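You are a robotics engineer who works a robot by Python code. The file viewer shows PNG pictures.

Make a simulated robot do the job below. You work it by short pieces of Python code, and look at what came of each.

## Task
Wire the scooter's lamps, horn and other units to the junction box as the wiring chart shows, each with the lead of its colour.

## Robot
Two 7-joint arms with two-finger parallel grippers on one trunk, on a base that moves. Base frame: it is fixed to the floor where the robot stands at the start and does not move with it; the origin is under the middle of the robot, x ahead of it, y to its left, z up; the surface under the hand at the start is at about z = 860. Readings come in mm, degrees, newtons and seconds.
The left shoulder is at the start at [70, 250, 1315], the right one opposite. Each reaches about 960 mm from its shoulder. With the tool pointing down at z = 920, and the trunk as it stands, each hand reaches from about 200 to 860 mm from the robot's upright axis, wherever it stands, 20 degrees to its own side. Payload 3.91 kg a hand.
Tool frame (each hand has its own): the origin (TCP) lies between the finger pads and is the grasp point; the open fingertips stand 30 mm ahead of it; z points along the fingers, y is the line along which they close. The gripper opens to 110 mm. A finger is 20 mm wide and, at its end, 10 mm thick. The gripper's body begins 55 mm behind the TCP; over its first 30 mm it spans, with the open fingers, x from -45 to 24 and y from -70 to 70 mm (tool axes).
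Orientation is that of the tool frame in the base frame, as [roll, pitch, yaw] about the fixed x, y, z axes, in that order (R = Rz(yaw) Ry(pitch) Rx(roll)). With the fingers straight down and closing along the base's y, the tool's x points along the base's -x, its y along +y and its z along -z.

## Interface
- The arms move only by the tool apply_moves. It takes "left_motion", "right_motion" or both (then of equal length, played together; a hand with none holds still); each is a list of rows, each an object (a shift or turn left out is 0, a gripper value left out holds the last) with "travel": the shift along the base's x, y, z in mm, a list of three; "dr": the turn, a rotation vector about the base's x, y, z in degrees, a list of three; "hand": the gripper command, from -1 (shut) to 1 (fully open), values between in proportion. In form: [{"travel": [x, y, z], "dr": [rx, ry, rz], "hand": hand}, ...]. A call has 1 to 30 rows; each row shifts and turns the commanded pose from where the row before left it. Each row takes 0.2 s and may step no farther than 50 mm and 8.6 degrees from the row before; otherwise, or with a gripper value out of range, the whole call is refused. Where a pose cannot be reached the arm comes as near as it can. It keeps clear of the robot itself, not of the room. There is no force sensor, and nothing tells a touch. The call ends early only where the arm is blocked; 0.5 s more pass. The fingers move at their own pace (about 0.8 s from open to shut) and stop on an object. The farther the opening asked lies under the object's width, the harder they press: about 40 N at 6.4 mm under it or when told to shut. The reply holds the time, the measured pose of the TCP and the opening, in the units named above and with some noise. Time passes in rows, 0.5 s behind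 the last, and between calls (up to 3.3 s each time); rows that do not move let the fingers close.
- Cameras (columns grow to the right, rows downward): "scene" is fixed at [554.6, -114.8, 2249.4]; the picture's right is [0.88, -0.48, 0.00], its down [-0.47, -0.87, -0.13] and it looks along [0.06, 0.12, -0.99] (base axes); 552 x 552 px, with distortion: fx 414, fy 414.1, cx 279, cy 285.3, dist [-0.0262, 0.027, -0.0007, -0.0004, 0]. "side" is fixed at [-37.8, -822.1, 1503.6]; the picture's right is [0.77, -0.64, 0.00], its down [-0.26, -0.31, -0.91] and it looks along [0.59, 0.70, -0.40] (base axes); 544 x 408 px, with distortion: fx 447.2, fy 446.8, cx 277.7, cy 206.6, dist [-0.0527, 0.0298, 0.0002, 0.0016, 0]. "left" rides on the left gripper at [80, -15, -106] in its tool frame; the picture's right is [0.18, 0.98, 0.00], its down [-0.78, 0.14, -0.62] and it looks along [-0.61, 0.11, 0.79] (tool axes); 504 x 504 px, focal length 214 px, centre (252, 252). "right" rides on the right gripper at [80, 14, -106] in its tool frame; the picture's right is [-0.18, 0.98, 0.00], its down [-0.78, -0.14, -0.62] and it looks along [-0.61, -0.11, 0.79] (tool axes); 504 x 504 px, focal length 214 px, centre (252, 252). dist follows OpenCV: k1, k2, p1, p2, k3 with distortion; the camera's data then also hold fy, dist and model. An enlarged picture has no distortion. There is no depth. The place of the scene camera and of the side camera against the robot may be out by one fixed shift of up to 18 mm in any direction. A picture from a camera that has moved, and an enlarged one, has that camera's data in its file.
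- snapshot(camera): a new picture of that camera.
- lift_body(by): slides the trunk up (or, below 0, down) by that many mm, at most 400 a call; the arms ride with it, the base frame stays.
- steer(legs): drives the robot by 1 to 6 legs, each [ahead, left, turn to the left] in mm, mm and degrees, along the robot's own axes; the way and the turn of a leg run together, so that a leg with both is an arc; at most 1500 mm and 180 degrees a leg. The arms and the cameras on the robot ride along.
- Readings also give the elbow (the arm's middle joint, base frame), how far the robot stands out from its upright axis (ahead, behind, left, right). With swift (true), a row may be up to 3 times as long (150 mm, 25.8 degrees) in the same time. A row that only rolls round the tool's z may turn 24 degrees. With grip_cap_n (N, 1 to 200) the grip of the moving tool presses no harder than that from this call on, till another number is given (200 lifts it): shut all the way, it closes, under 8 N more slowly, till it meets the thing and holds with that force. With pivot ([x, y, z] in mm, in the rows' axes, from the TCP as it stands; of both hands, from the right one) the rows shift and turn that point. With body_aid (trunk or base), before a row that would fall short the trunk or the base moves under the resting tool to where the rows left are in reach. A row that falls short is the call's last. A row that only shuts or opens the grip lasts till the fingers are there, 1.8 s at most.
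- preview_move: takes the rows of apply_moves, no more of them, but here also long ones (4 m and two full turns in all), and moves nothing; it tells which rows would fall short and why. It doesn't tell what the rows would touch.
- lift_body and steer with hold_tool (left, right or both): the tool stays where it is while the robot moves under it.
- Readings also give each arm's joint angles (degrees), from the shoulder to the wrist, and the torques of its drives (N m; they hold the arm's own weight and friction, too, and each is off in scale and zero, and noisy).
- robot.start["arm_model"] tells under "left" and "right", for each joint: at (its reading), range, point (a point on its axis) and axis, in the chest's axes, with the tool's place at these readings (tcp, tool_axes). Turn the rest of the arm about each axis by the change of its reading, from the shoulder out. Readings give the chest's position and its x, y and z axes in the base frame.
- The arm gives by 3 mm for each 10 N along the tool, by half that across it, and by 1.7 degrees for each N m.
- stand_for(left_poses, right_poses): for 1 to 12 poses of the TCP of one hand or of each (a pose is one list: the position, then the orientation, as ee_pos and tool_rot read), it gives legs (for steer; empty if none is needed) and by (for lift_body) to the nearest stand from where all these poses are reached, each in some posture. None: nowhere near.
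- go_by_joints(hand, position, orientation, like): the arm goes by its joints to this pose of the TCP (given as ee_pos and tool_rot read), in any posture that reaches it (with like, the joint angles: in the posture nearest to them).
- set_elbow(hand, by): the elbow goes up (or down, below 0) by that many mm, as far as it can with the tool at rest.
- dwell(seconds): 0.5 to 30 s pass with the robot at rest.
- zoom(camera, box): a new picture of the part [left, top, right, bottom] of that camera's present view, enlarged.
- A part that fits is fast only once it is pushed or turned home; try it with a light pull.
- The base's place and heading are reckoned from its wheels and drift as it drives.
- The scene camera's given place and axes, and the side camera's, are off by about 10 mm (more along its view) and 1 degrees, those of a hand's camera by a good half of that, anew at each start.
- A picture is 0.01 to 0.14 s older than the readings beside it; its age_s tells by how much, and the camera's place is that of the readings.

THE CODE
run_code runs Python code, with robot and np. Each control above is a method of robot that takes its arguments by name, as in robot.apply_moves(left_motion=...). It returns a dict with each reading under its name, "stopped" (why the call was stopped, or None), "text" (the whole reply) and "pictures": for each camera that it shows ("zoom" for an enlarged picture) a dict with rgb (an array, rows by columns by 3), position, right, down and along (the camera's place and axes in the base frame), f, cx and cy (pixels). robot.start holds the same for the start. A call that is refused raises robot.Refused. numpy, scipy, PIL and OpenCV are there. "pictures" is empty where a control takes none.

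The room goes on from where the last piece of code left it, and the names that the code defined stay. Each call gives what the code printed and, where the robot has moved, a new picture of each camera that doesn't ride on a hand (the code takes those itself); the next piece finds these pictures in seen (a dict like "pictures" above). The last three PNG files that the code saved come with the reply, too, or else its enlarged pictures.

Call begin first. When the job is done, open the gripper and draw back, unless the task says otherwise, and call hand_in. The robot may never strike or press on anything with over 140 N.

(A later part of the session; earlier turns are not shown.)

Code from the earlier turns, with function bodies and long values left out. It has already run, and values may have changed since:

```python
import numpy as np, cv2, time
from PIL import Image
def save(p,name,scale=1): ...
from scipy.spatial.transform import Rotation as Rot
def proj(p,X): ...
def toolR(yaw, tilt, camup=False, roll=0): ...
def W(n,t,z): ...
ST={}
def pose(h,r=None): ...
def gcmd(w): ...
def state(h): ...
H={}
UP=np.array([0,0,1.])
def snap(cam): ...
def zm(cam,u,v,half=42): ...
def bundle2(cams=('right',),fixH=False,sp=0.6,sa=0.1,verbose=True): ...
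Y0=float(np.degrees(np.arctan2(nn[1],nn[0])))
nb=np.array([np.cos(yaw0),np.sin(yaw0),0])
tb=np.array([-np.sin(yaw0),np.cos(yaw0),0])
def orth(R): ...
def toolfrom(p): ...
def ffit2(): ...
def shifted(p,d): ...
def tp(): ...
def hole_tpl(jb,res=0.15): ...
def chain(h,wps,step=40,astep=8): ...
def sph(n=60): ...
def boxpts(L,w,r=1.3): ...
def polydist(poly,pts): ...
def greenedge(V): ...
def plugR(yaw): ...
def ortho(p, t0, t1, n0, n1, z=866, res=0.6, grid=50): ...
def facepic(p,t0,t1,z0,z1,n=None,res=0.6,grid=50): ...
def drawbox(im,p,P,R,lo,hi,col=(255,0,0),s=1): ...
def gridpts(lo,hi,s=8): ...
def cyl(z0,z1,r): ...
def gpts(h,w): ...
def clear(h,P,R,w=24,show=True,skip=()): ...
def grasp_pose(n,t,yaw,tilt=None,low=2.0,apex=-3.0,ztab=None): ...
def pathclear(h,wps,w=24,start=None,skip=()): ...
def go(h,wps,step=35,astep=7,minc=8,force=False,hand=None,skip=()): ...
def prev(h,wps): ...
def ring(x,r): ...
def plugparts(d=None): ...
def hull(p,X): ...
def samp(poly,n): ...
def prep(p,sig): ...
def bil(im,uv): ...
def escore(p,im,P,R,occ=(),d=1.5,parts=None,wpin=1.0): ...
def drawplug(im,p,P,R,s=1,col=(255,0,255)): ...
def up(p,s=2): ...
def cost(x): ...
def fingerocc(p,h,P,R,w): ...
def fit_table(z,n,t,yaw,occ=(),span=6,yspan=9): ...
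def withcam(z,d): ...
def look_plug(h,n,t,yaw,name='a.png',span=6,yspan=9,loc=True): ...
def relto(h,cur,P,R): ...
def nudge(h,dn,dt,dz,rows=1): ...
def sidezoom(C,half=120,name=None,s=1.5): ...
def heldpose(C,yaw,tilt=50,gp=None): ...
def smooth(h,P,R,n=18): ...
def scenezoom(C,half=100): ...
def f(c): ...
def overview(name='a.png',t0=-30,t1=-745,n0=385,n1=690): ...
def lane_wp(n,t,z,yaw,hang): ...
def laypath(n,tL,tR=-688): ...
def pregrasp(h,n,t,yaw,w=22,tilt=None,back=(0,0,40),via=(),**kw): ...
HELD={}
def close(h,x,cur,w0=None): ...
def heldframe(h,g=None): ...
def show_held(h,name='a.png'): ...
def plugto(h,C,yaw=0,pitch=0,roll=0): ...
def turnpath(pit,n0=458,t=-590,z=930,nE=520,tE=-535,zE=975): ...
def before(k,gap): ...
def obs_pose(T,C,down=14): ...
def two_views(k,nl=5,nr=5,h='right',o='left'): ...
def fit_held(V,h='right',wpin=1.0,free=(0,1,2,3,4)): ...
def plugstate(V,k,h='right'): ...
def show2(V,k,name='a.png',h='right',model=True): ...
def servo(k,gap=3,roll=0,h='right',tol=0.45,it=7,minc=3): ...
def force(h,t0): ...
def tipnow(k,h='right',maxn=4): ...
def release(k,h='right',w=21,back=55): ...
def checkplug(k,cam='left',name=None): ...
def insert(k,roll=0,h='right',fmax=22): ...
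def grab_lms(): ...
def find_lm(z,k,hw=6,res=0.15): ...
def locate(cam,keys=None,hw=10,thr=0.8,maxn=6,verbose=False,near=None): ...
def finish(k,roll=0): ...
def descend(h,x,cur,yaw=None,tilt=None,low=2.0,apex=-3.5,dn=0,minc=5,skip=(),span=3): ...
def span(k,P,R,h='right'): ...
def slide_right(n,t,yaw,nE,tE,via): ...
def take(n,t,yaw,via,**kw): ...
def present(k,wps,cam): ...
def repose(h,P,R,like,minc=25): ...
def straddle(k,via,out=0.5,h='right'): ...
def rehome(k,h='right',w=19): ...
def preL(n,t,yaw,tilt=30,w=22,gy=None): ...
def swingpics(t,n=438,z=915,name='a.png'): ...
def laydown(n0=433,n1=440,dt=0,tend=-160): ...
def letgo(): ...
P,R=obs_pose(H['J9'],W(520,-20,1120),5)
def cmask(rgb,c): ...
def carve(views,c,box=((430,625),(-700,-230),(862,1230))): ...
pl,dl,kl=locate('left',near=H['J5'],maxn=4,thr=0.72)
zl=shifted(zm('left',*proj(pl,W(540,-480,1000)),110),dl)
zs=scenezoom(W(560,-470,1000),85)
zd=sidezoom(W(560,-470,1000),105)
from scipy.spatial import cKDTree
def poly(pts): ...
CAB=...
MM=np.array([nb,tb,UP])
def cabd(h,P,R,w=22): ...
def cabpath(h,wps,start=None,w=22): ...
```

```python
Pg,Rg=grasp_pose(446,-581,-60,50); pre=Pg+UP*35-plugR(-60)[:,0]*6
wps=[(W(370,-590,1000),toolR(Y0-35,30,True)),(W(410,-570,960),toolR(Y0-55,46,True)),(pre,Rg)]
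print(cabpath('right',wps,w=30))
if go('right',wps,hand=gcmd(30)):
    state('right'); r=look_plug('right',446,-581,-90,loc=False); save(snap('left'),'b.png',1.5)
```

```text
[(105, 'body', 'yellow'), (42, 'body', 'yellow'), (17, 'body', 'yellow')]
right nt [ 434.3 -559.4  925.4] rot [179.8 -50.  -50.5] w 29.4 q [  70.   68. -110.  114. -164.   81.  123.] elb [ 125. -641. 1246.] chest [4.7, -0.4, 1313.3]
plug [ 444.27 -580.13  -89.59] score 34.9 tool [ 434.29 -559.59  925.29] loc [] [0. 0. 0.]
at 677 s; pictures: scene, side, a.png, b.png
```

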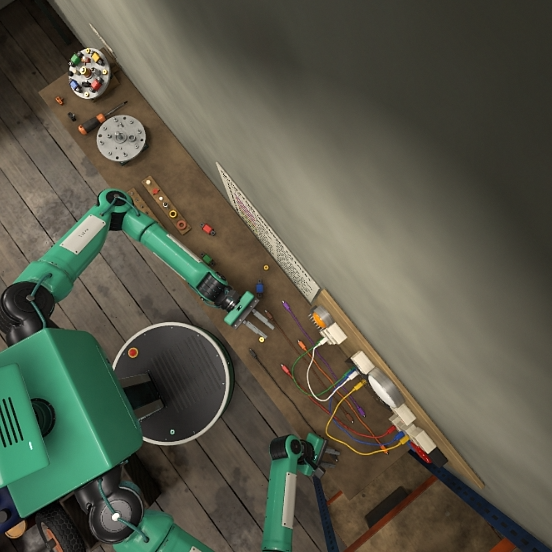

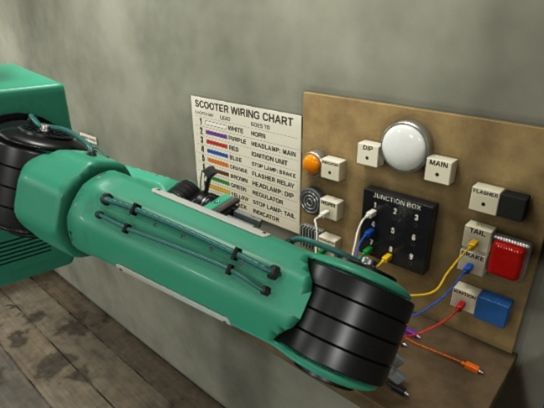

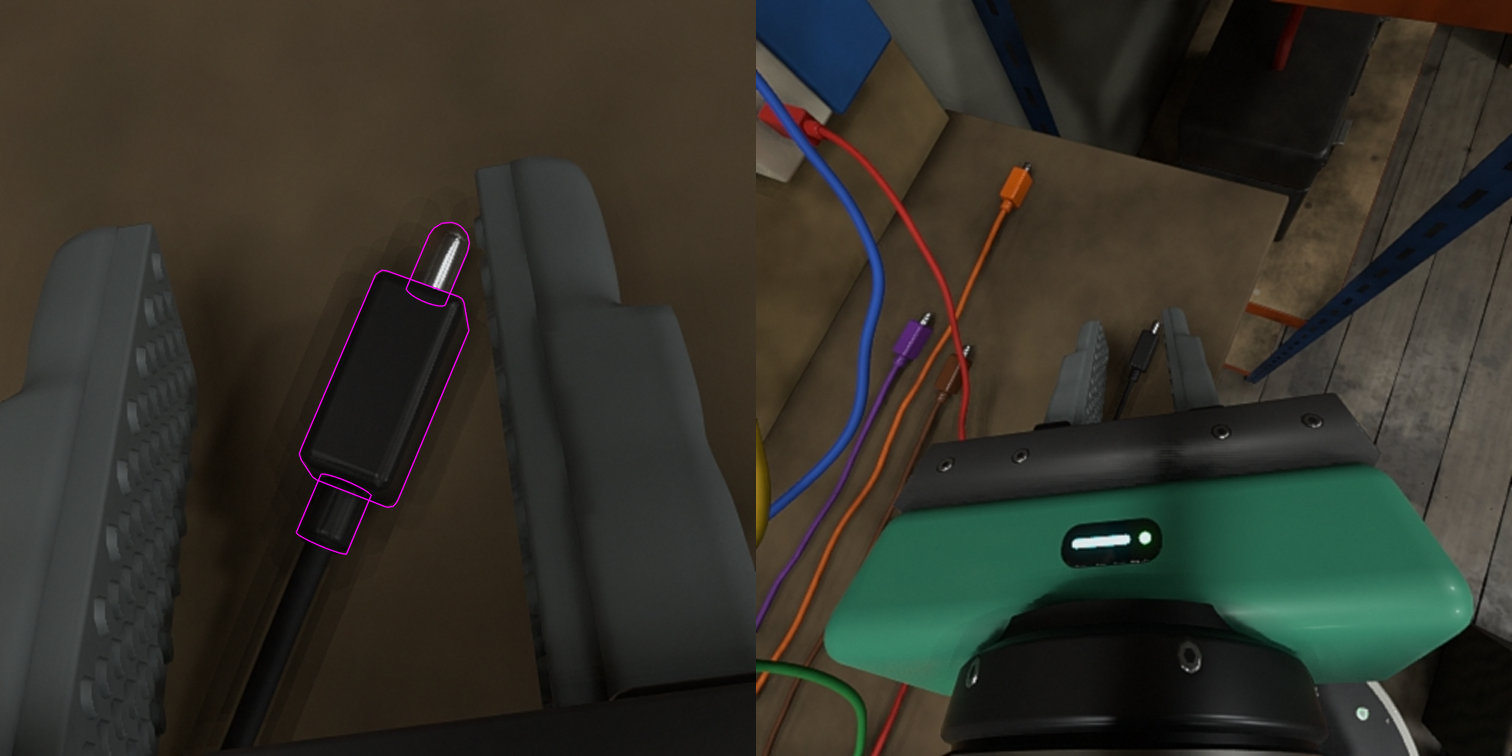

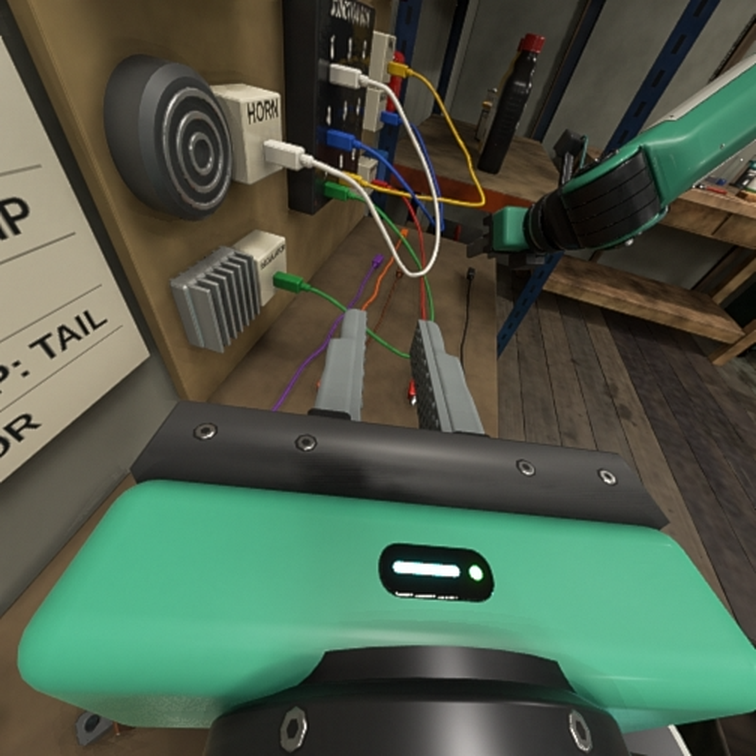

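```python
x,cur=r
Pg,Rg=grasp_pose(x[0],x[1],-66,50,2,-3.5); print(go('right',[relto('right',cur,Pg+UP*13,Rg)],step=12))
x,cur=look_plug('right',*x,span=3,yspan=0,loc=False)
Pg,Rg=grasp_pose(x[0],x[1],-76,50,2,-3.5); print(cabd('right',Pg+UP*12,Rg,30),cabd('right',Pg,Rg,30))
r=descend('right',x,cur,yaw=-76); close('right',*r); show_held('right','b.png')
```

```text
True
plug [ 445.41 -579.91  -89.38] score 36.5 tool [ 435.74 -562.08  904.08] loc [] [0. 0. 0.]
(12, 'body', 'yellow') (23, 'body', 'yellow')
plug [ 444.87 -580.92  -89.58] score 33.9 tool [ 440.48 -560.84  900.5 ] loc [] [0. 0. 0.]
plug [ 443.02 -580.64  -86.98] score 27.9 tool [ 438.61 -563.34  888.74] loc [] [0. 0. 0.]
plug [ 444.49 -580.36  -89.43] score 34.5 tool [ 440.13 -560.71  890.24] loc [] [0. 0. 0.]
grasp err [0.48 0.19 0.49]
width 10.5
held [-5.07  0.   30.62 40.2   0.    0.  ]
at 683 s; pictures: scene, side, a.png, b.png
```

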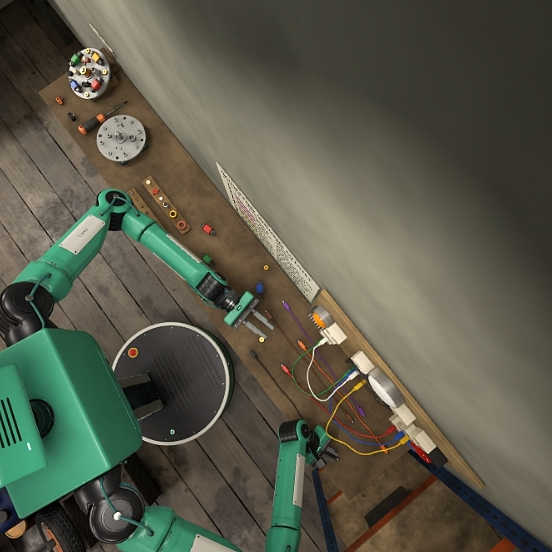

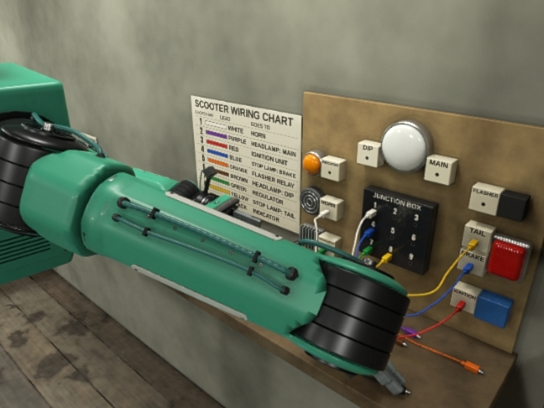

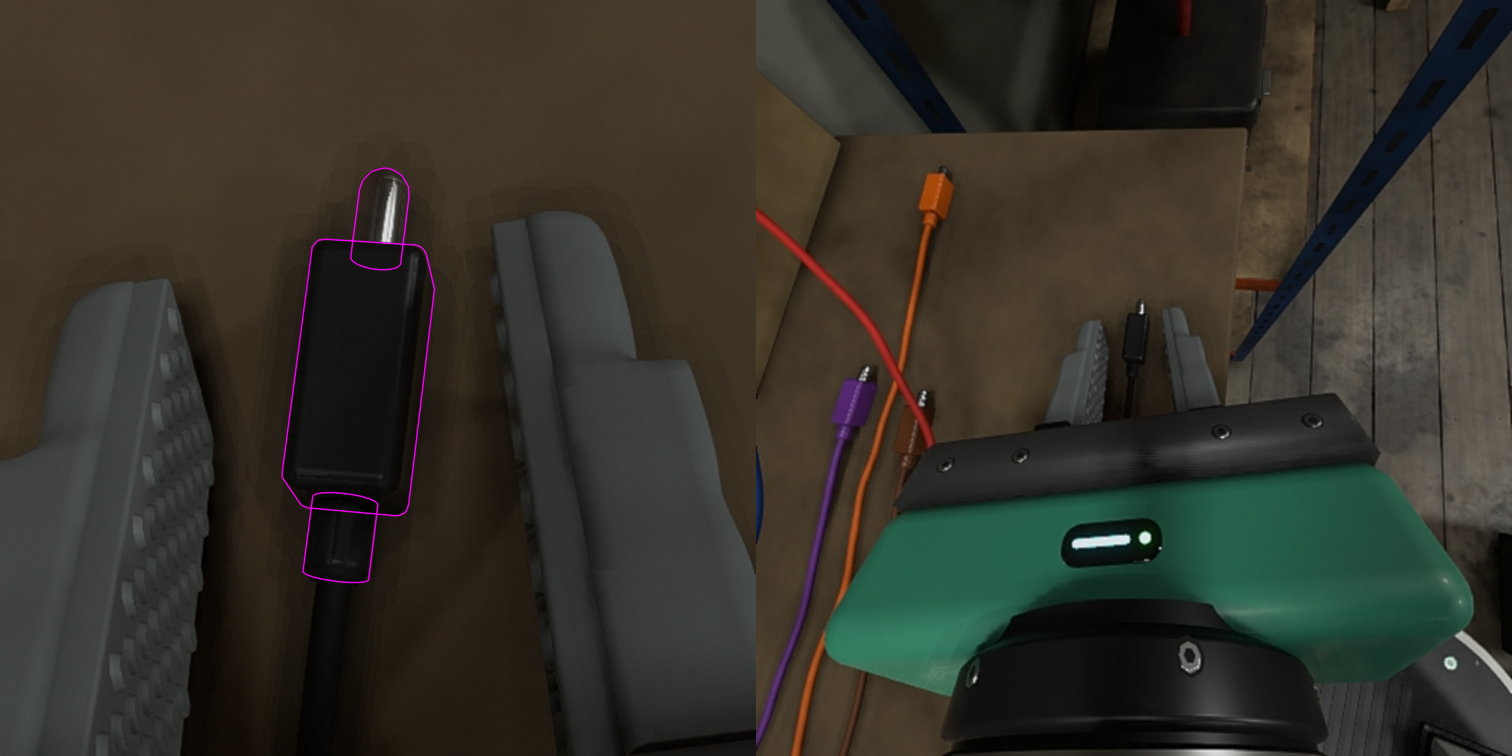

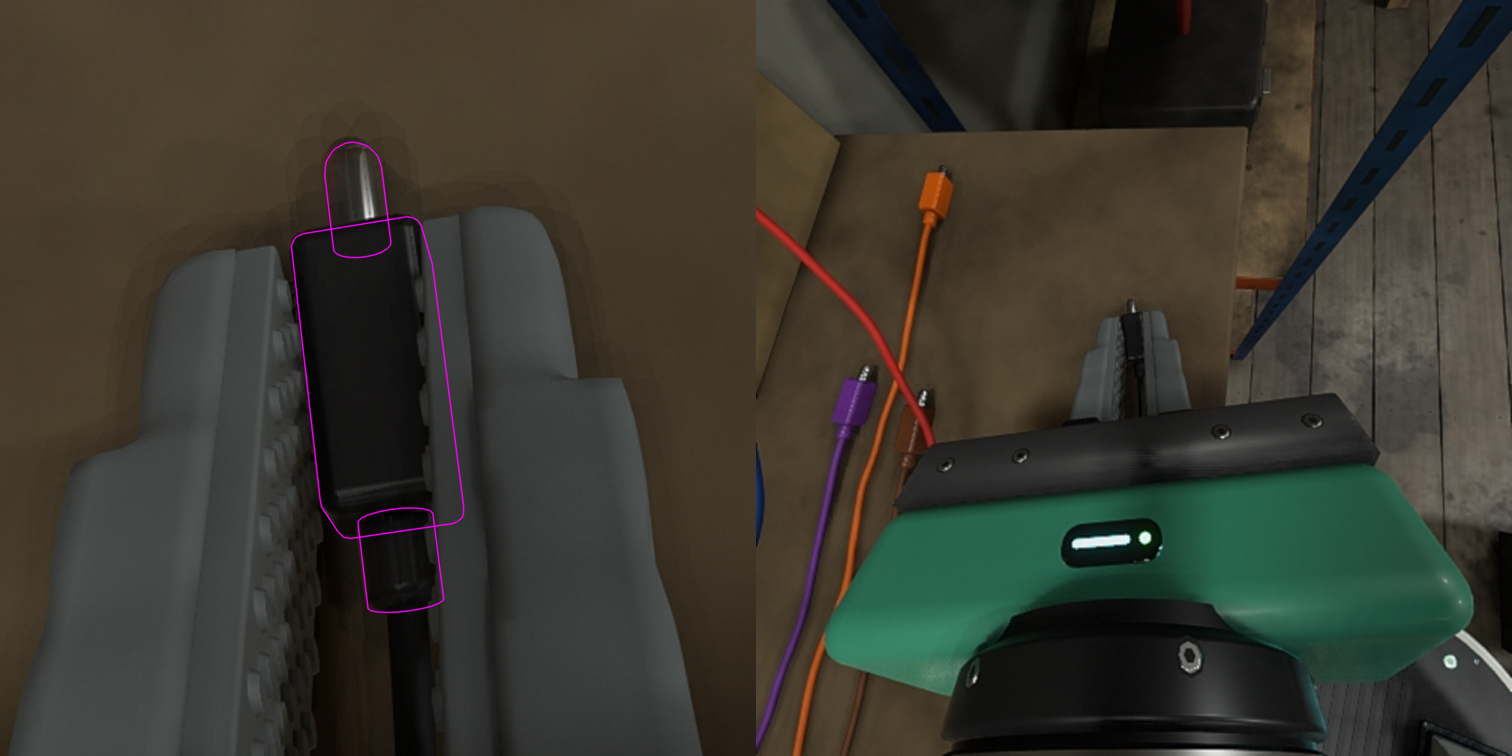

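```python
wps=[plugto('right',W(447,-592,885),-58),plugto('right',W(452,-590,970),-48,-5),plugto('right',W(462,-560,1060),-32,-12),plugto('right',W(515,-515,1075),-10,-6),plugto('right',W(575,-490,1050),0),plugto('right',W(603,-484,1018),0)]
c=cabpath('right',wps+[plugto('right',before('J9',18)),plugto('right',before('J9',-10))],w=11); print(c)
if min(c)[0]>7:
    print(present('J9',wps,W(545,-20,1100))); overview('a.png')
```

```text
[(17, 'body', 'yellow'), (20, 'body', 'yellow'), (34, 'fing', 'yellow'), (45, 'fing', 'yellow'), (51, 'fing', 'yellow'), (23, 'body', 'yellow'), (15, 'body', 'yellow'), (20, 'body', 'yellow')]
right nt [ 591.2 -484.1 1024.2] rot [-179.7  -49.8    8.9] w 10.5 q [  90.   66. -116.  106. -150.   31.   70.] elb [ 144. -642. 1306.] chest [4.6, -1.4, 1317.9]
True
left nt [ 543.7 -127.1 1017.1] rot [-176.4  -87.4  -74.6] w 23.8 q [  54.   36.  -89.  100. -136.  -11.   13.] elb [ 414.  406. 1123.] chest [5.5, -1.4, 1318.8]
held [-5.07  0.   30.62 40.2   0.    0.  ] -> [-4.49  0.06 30.2  40.94  0.05  0.  ] 59.5
tip [-17.74  -1.05   2.39] -0.15 0.79 loc ['J6', 'lJ6', 'lJ5', 'lJ7', 'lJ3'] ['J9', 'lJ9', 'J6', 'lJ8', 'lJ6']
True
at 691 s; pictures: scene, side, b.png, c.png, a.png
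```

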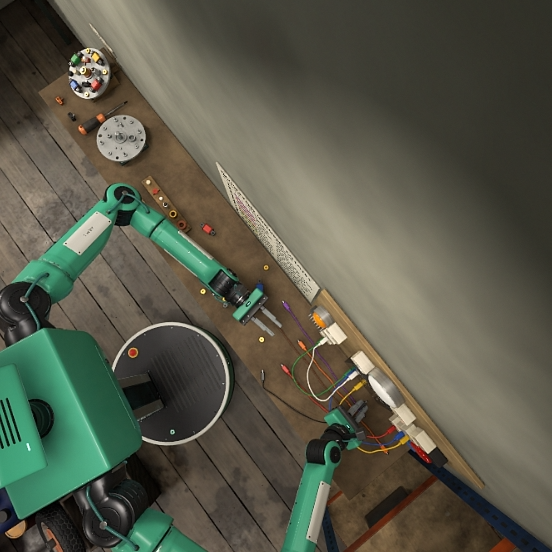

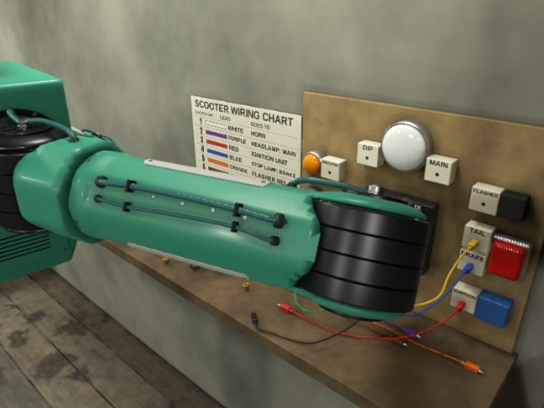

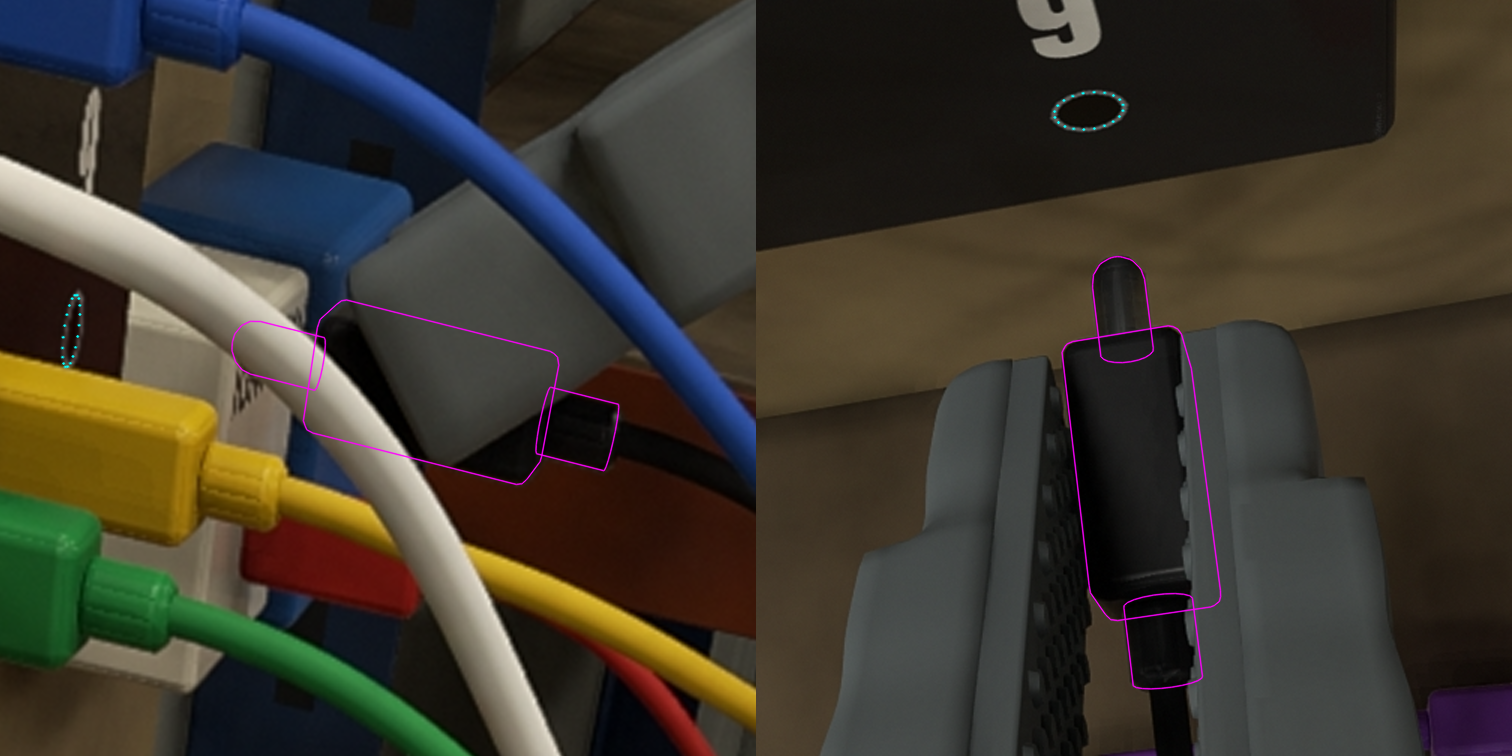

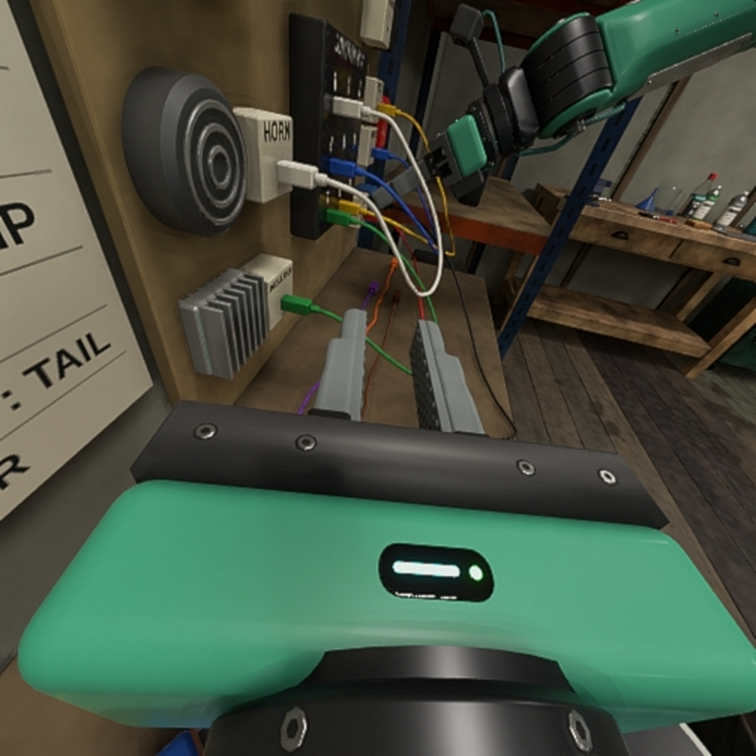

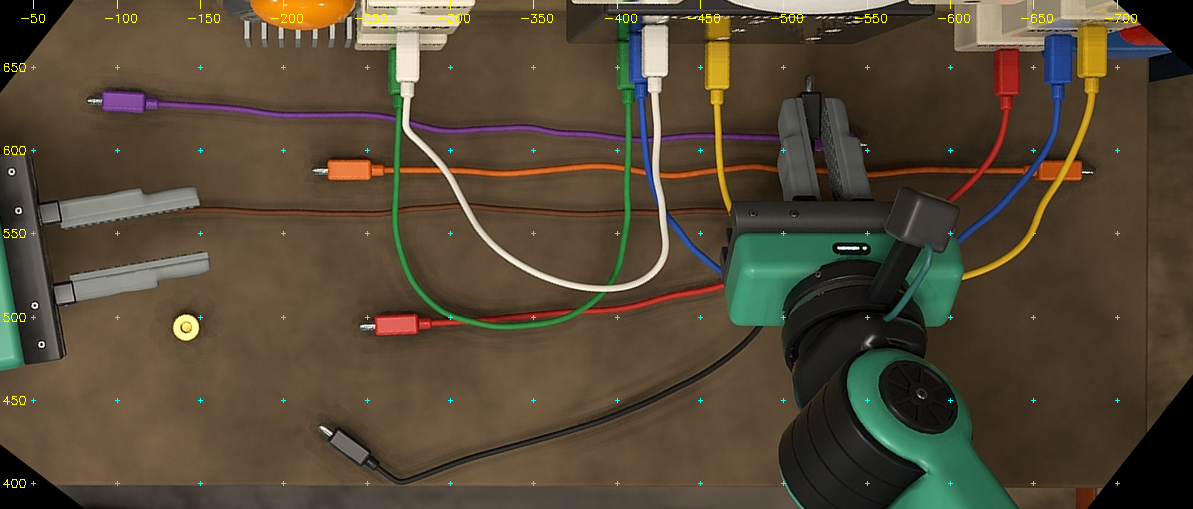

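```python
def refit(k,cam,down=9):
    P,R=obs_pose(H[k],cam,down); print(go('left',[(P,R)])); V=two_views(k); fit_held(V); show2(V,k,'b.png'); save(V['pl'],'c.png',1.5)
HELD['right']=np.array([-5.0,0,30.8,40.4,0,0])
refit('J9',W(540,-40,1135))
```

```text
True
held [-5.   0.  30.8 40.4  0.   0. ] -> [-4.44  0.09 30.1  40.73  0.18  0.  ] 72.9
tip [-18.01  -1.05   2.51] -0.02 0.57 loc ['J9', 'J6', 'lJ8', 'lJ6', 'J5'] ['J9', 'lJ9', 'J6', 'lJ8', 'lJ6']
at 692 s; pictures: scene, side, b.png, c.png
```

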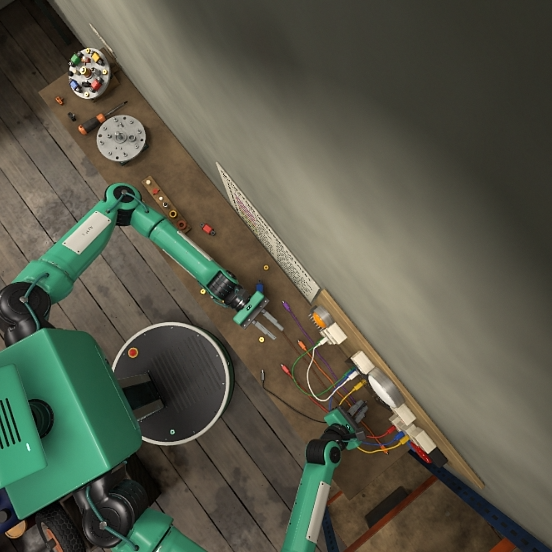

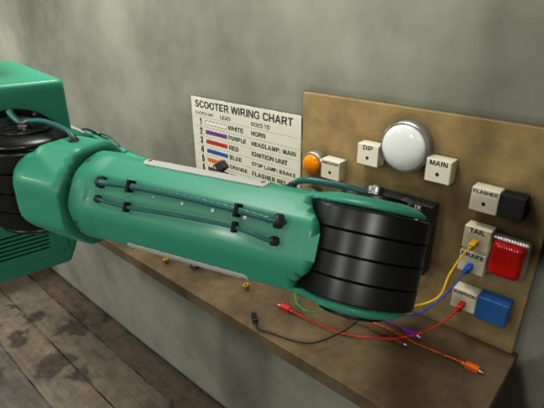

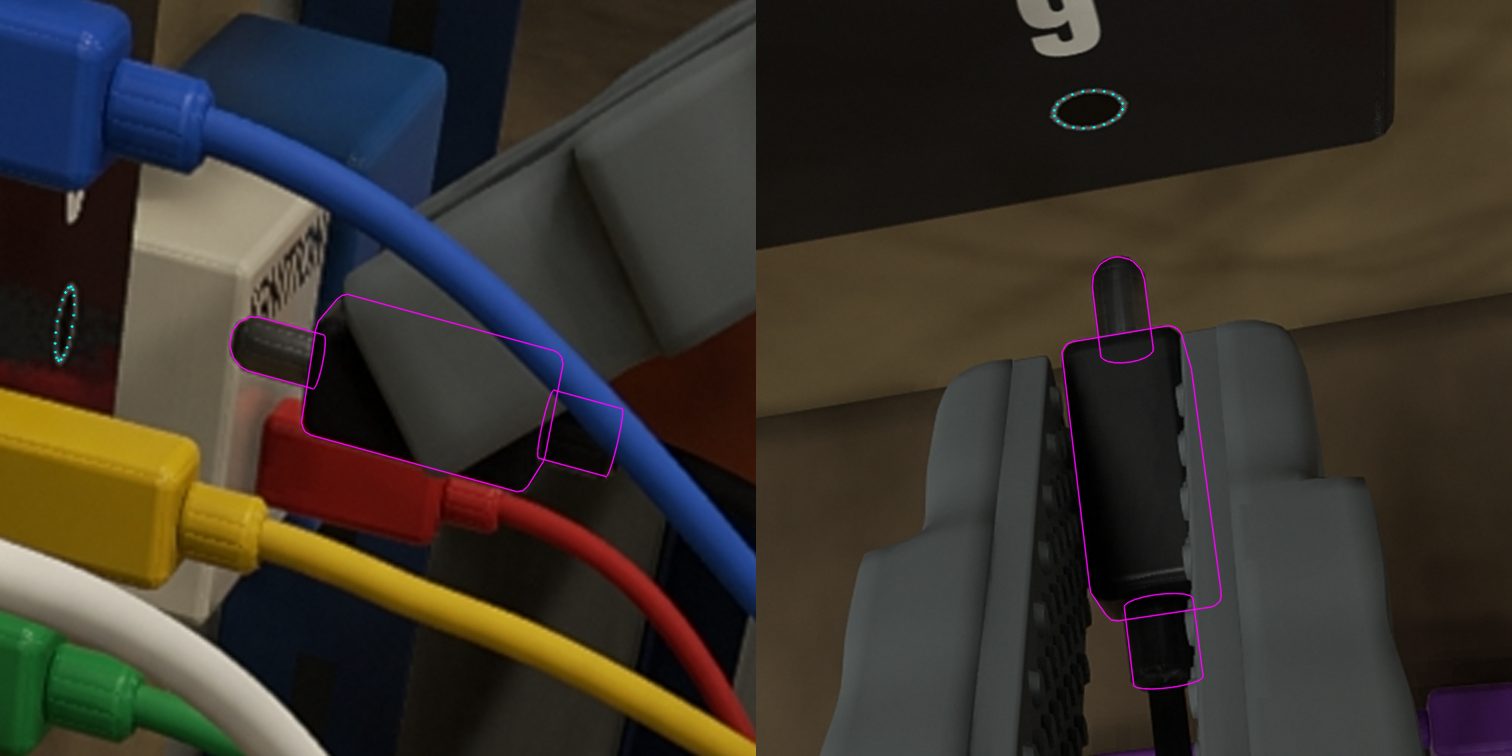

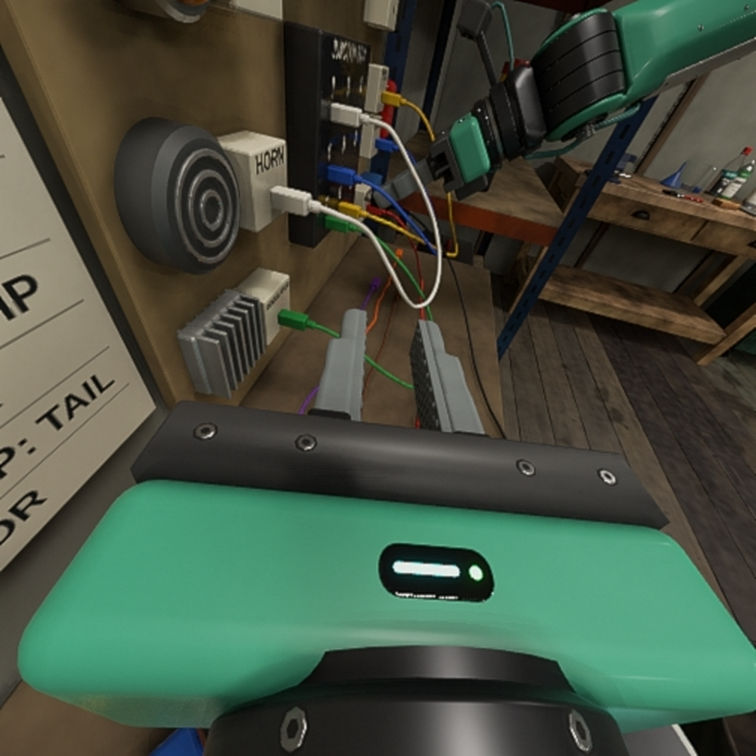

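```python
finish('J9'); overview('c.png')
```

```text
servo [-18.11  -1.07   2.71] -0.02 0.56 ['J9', 'lJ9', 'J6', 'lJ8']
  servo [-5.2   0.72 -0.24] 0.03 0.05 ['J9', 'lJ9', 'J6', 'lJ8']
  near [-4.51  0.93 -0.49] ['J9', 'lJ9', 'J6', 'lJ8']
  near [-2.57  0.12 -0.06] ['J9', 'lJ9', 'J6', 'lJ8']
  near [ 0.07 -0.16  0.38] ['lJ9', 'J6', 'lJ8', 'lJ6']
  push [ 1.35 -0.15  0.42] 0.1 0.1 F [ 2.6 -1.5 -0.9] 4
  push [ 3.05 -0.18  0.61] 0.2 -0.1 F [ 6.  -2.7  0.1] 4
  push [ 4.13 -0.06 -0.05] 0.2 -0.3 F [ 7.5 -2.8  0.6] 4
  push [ 5.   -0.05  0.13] 0.1 -0.4 F [ 9.2 -2.5  1. ] 4
  push [ 9.32 -0.08  0.29] 0.1 -0.5 F [ 7.8 -1.2  2.9] 4
  home [ 9.5  -0.1   0.36] F [12.1 -1.8  2.2]
  pull [ 9.34 -0.19  0.71] F [-3.7 -0.1  3.9] back 7.5
  rest F [ 0.1 -1.   4.4]
OK True
tip [ 9.29 -0.2   0.74] 0.14 -0.14 loc ['J6', 'lJ8', 'lJ6', 'J5', 'lJ5'] ['lJ9', 'J6', 'lJ8', 'lJ6', 'lJ5']
at 702 s; pictures: scene, side, a.png, b.png, c.png
```

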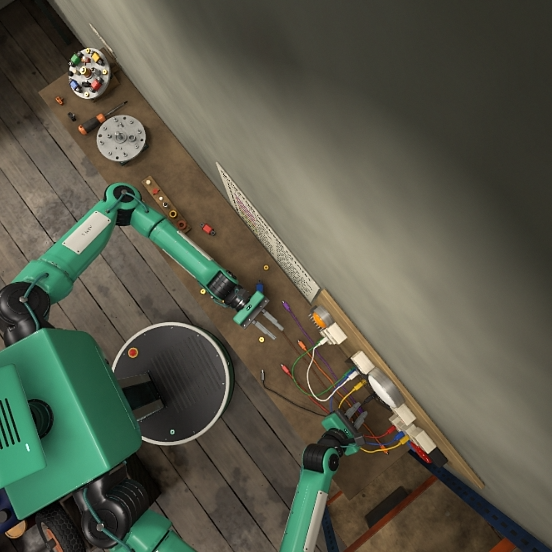

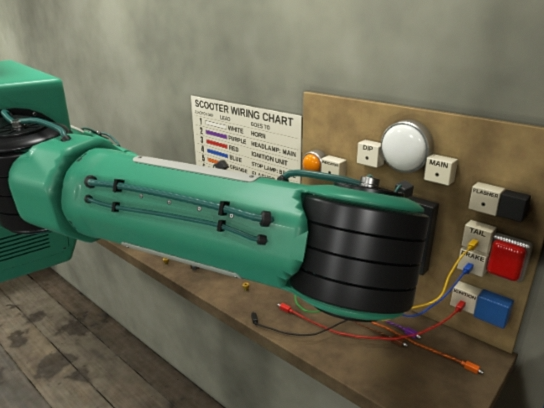

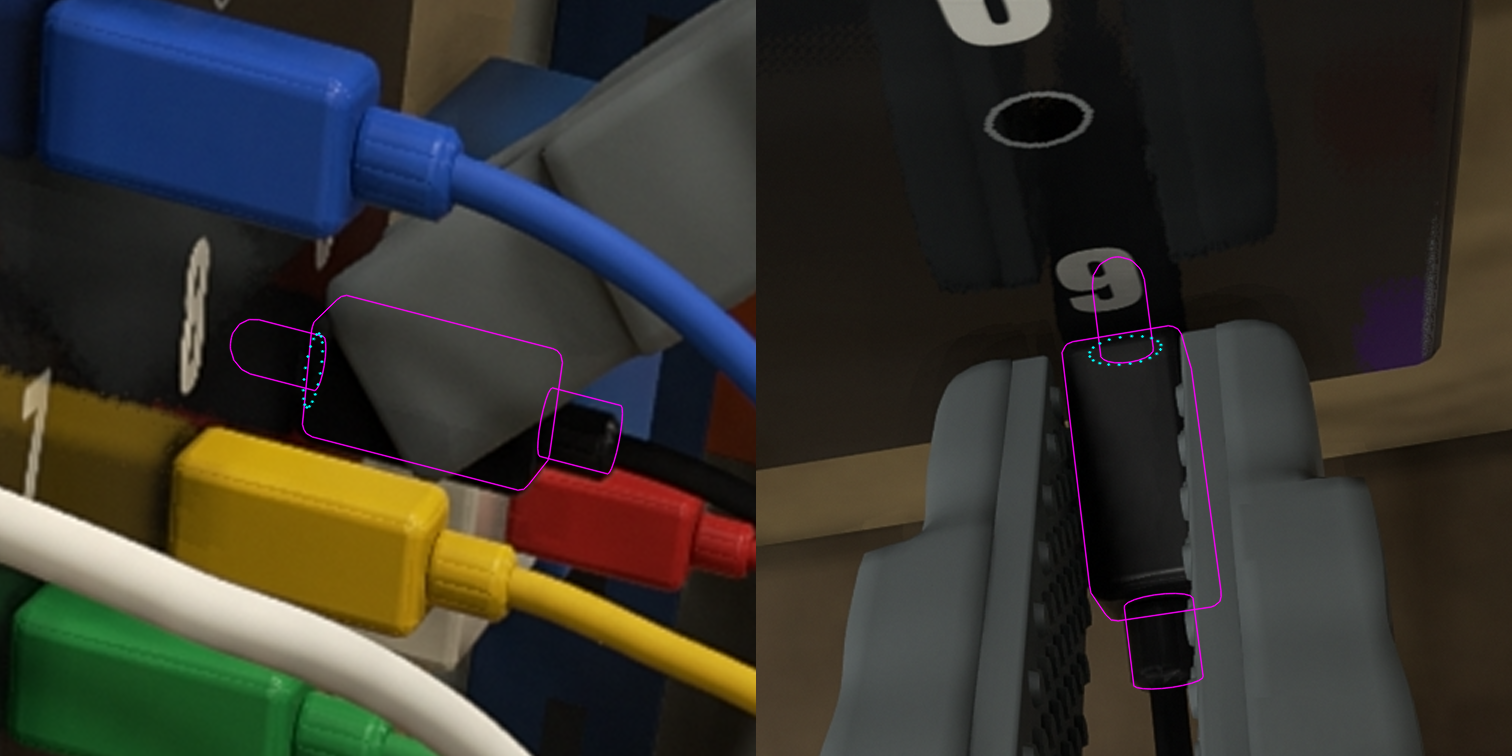

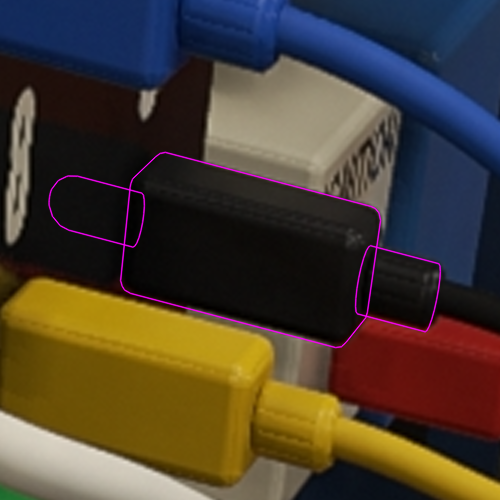

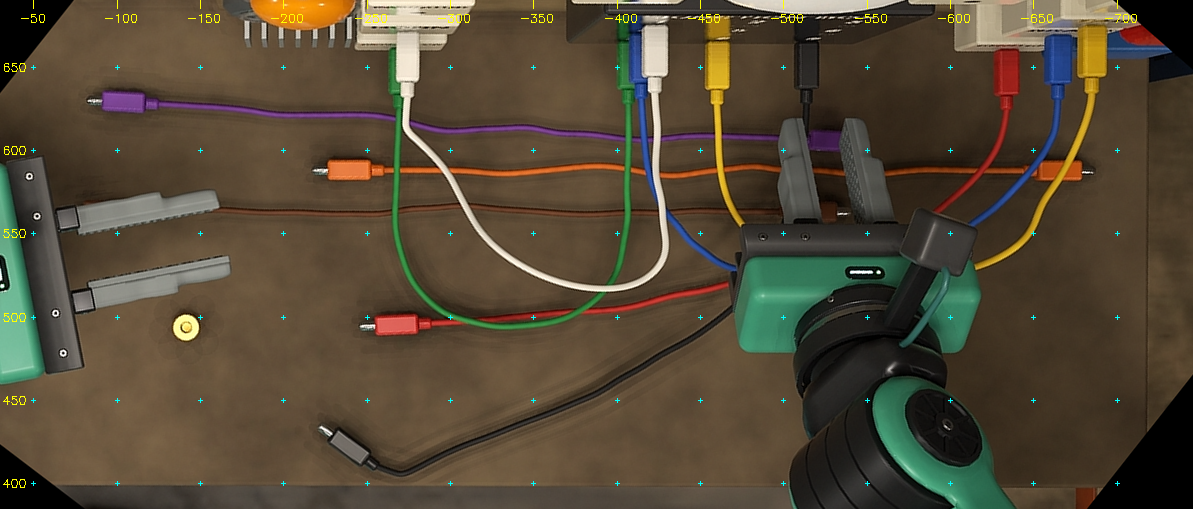

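```python
P,R=obs_pose(H['IND'],W(550,90,1190),9); print(go('left',[(P,R)]))
via=[(W(520,-470,1110),toolR(Y0+5,48,True)),(W(430,-340,1080),toolR(Y0+35,48,True)),(W(400,-275,980),toolR(Y0+50,50,True))]
print(cabpath('right',via))
r=pregrasp('right',423,-239,52,via=via,loc=False,name='b.png'); save(snap('left'),'c.png',1.5)
```

```text
True
[(46, 'fing', 'yellow'), (56, 'fing', 'white'), (88, 'fing', 'green')]
right nt [ 404.5 -264.   929. ] rot [-179.9  -50.2   60.7] w 21.9 q [  65.   67. -109.  123. -145.   13.   23.] elb [ 122. -642. 1234.] chest [4.9, -0.9, 1311.4]
plug [ 421.08 -241.68   53.16] score 33.1 tool [ 405.43 -266.52  929.82] loc [] [0. 0. 0.]
at 708 s; pictures: scene, side, b.png, c.png
```

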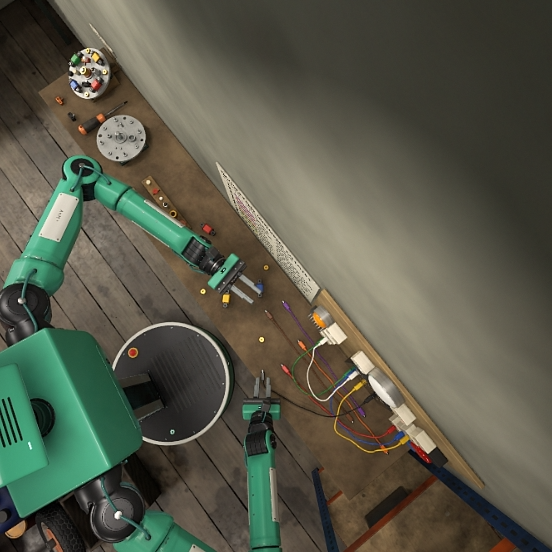

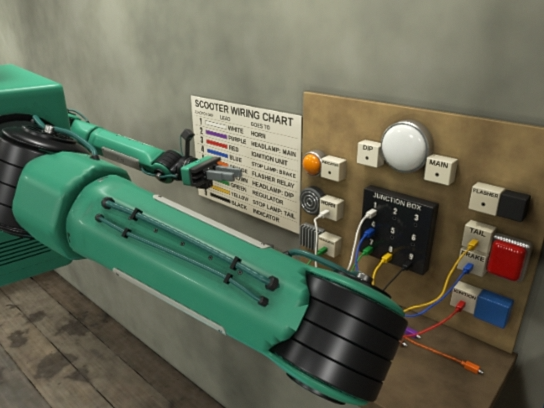

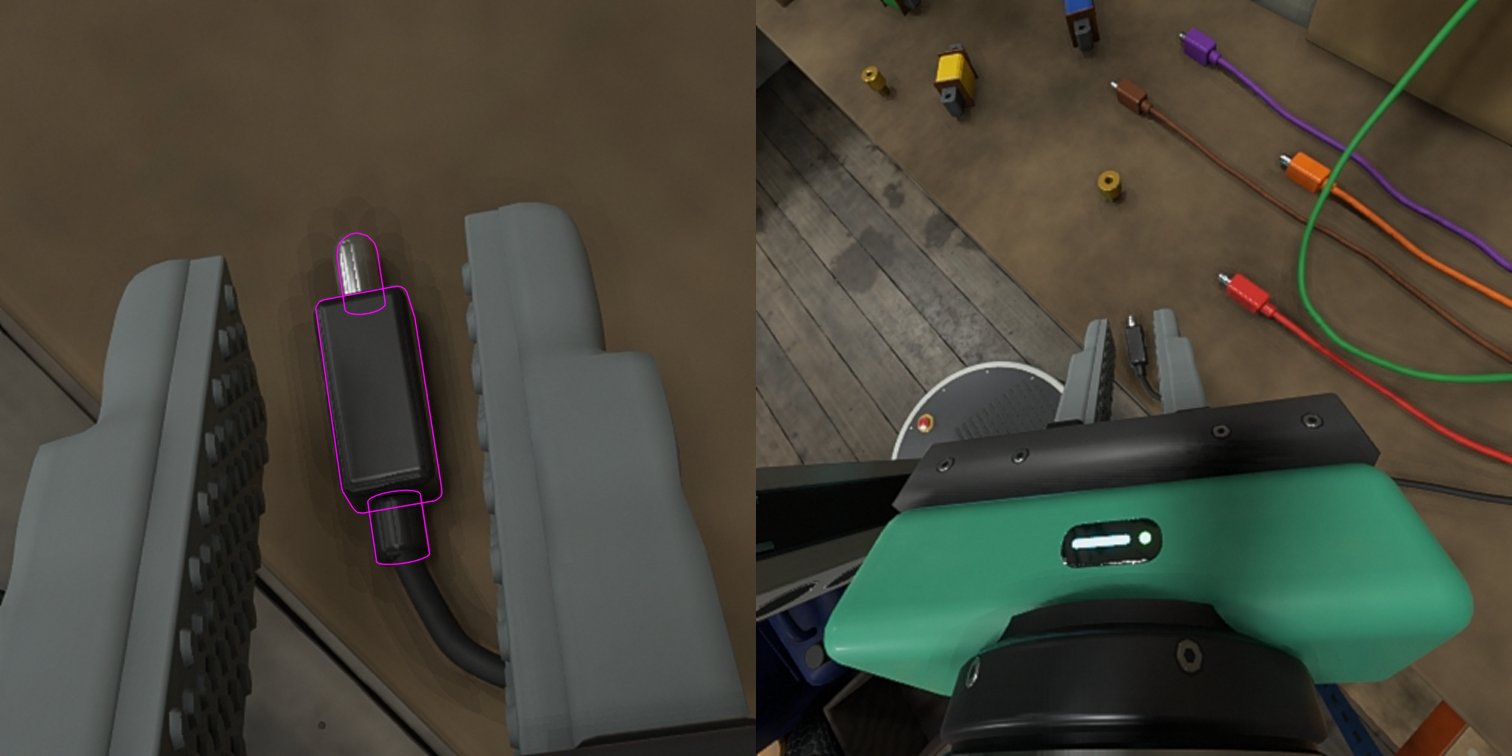

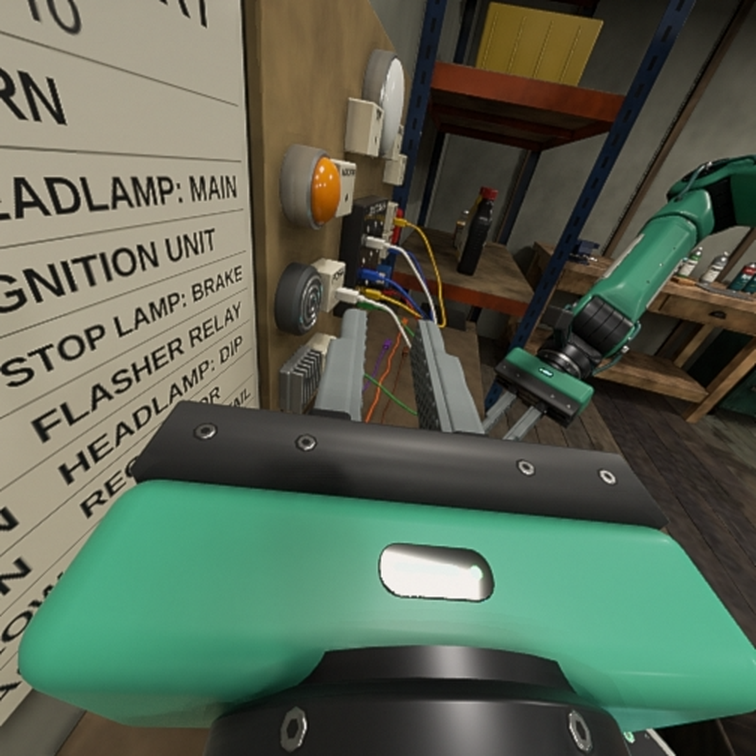

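```python
r=descend('right',*r); close('right',*r); show_held('right','a.png')
if 9.8<ST['right_gripper_width']<11.6:
    P,R=pose('right')
    wps=[(P+W(3,-15,50),R),plugto('right',W(445,-280,1060),30),plugto('right',W(500,-280,1135),10),plugto('right',W(570,-270,1156),0)]
    print([span('J9',*w) for w in [(P,R)]+wps+[plugto('right',before('IND',-10))]],cabpath('right',wps))
    print(present('IND',wps,W(545,75,1185)))
```

```text
plug [ 419.49 -241.09   53.59] score 35.2 tool [ 407.15 -257.03  901.98] loc [] [0. 0. 0.]
plug [ 420.21 -238.72   53.94] score 36.1 tool [ 408.87 -254.38  890.11] loc [] [0. 0. 0.]
grasp err [0.46 0.55 0.36]
width 10.9
held [-5.5   0.   29.94 40.14  0.    0.  ]
[369, 339, 318, 325, 323, 317] [(68, 'fing', 'green'), (68, 'fing', 'green'), (111, 'fing', 'white'), (110, 'fing', 'white')]
right nt [ 591.1 -265.2 1178.5] rot [-179.9  -50.     9.2] w 10.9 q [  82.   49.  -82.  121. -140.   72.   69.] elb [ 256. -585. 1280.] chest [5.0, -0.3, 1316.1]
True
left nt [ 556.4  -38.8 1114. ] rot [  2.  -86.2 111.4] w 23.8 q [  56.   50.  -82.  113. -131.  -13.   13.] elb [ 383.  491. 1166.] chest [5.2, -1.8, 1316.1]
held [-5.5   0.   29.94 40.14  0.    0.  ] -> [-4.61 -0.03 29.98 40.04  0.43  0.  ] 73.0
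tip [-16.71  -2.12   1.89] 0.38 -0.0 loc ['IND', 'aIND', 'bIND', 'aHORN', 'bHORN'] ['IND', 'aIND', 'bIND', 'DIP', 'aDIP']
True
at 718 s; pictures: scene, side, a.png, b.png, c.png
```

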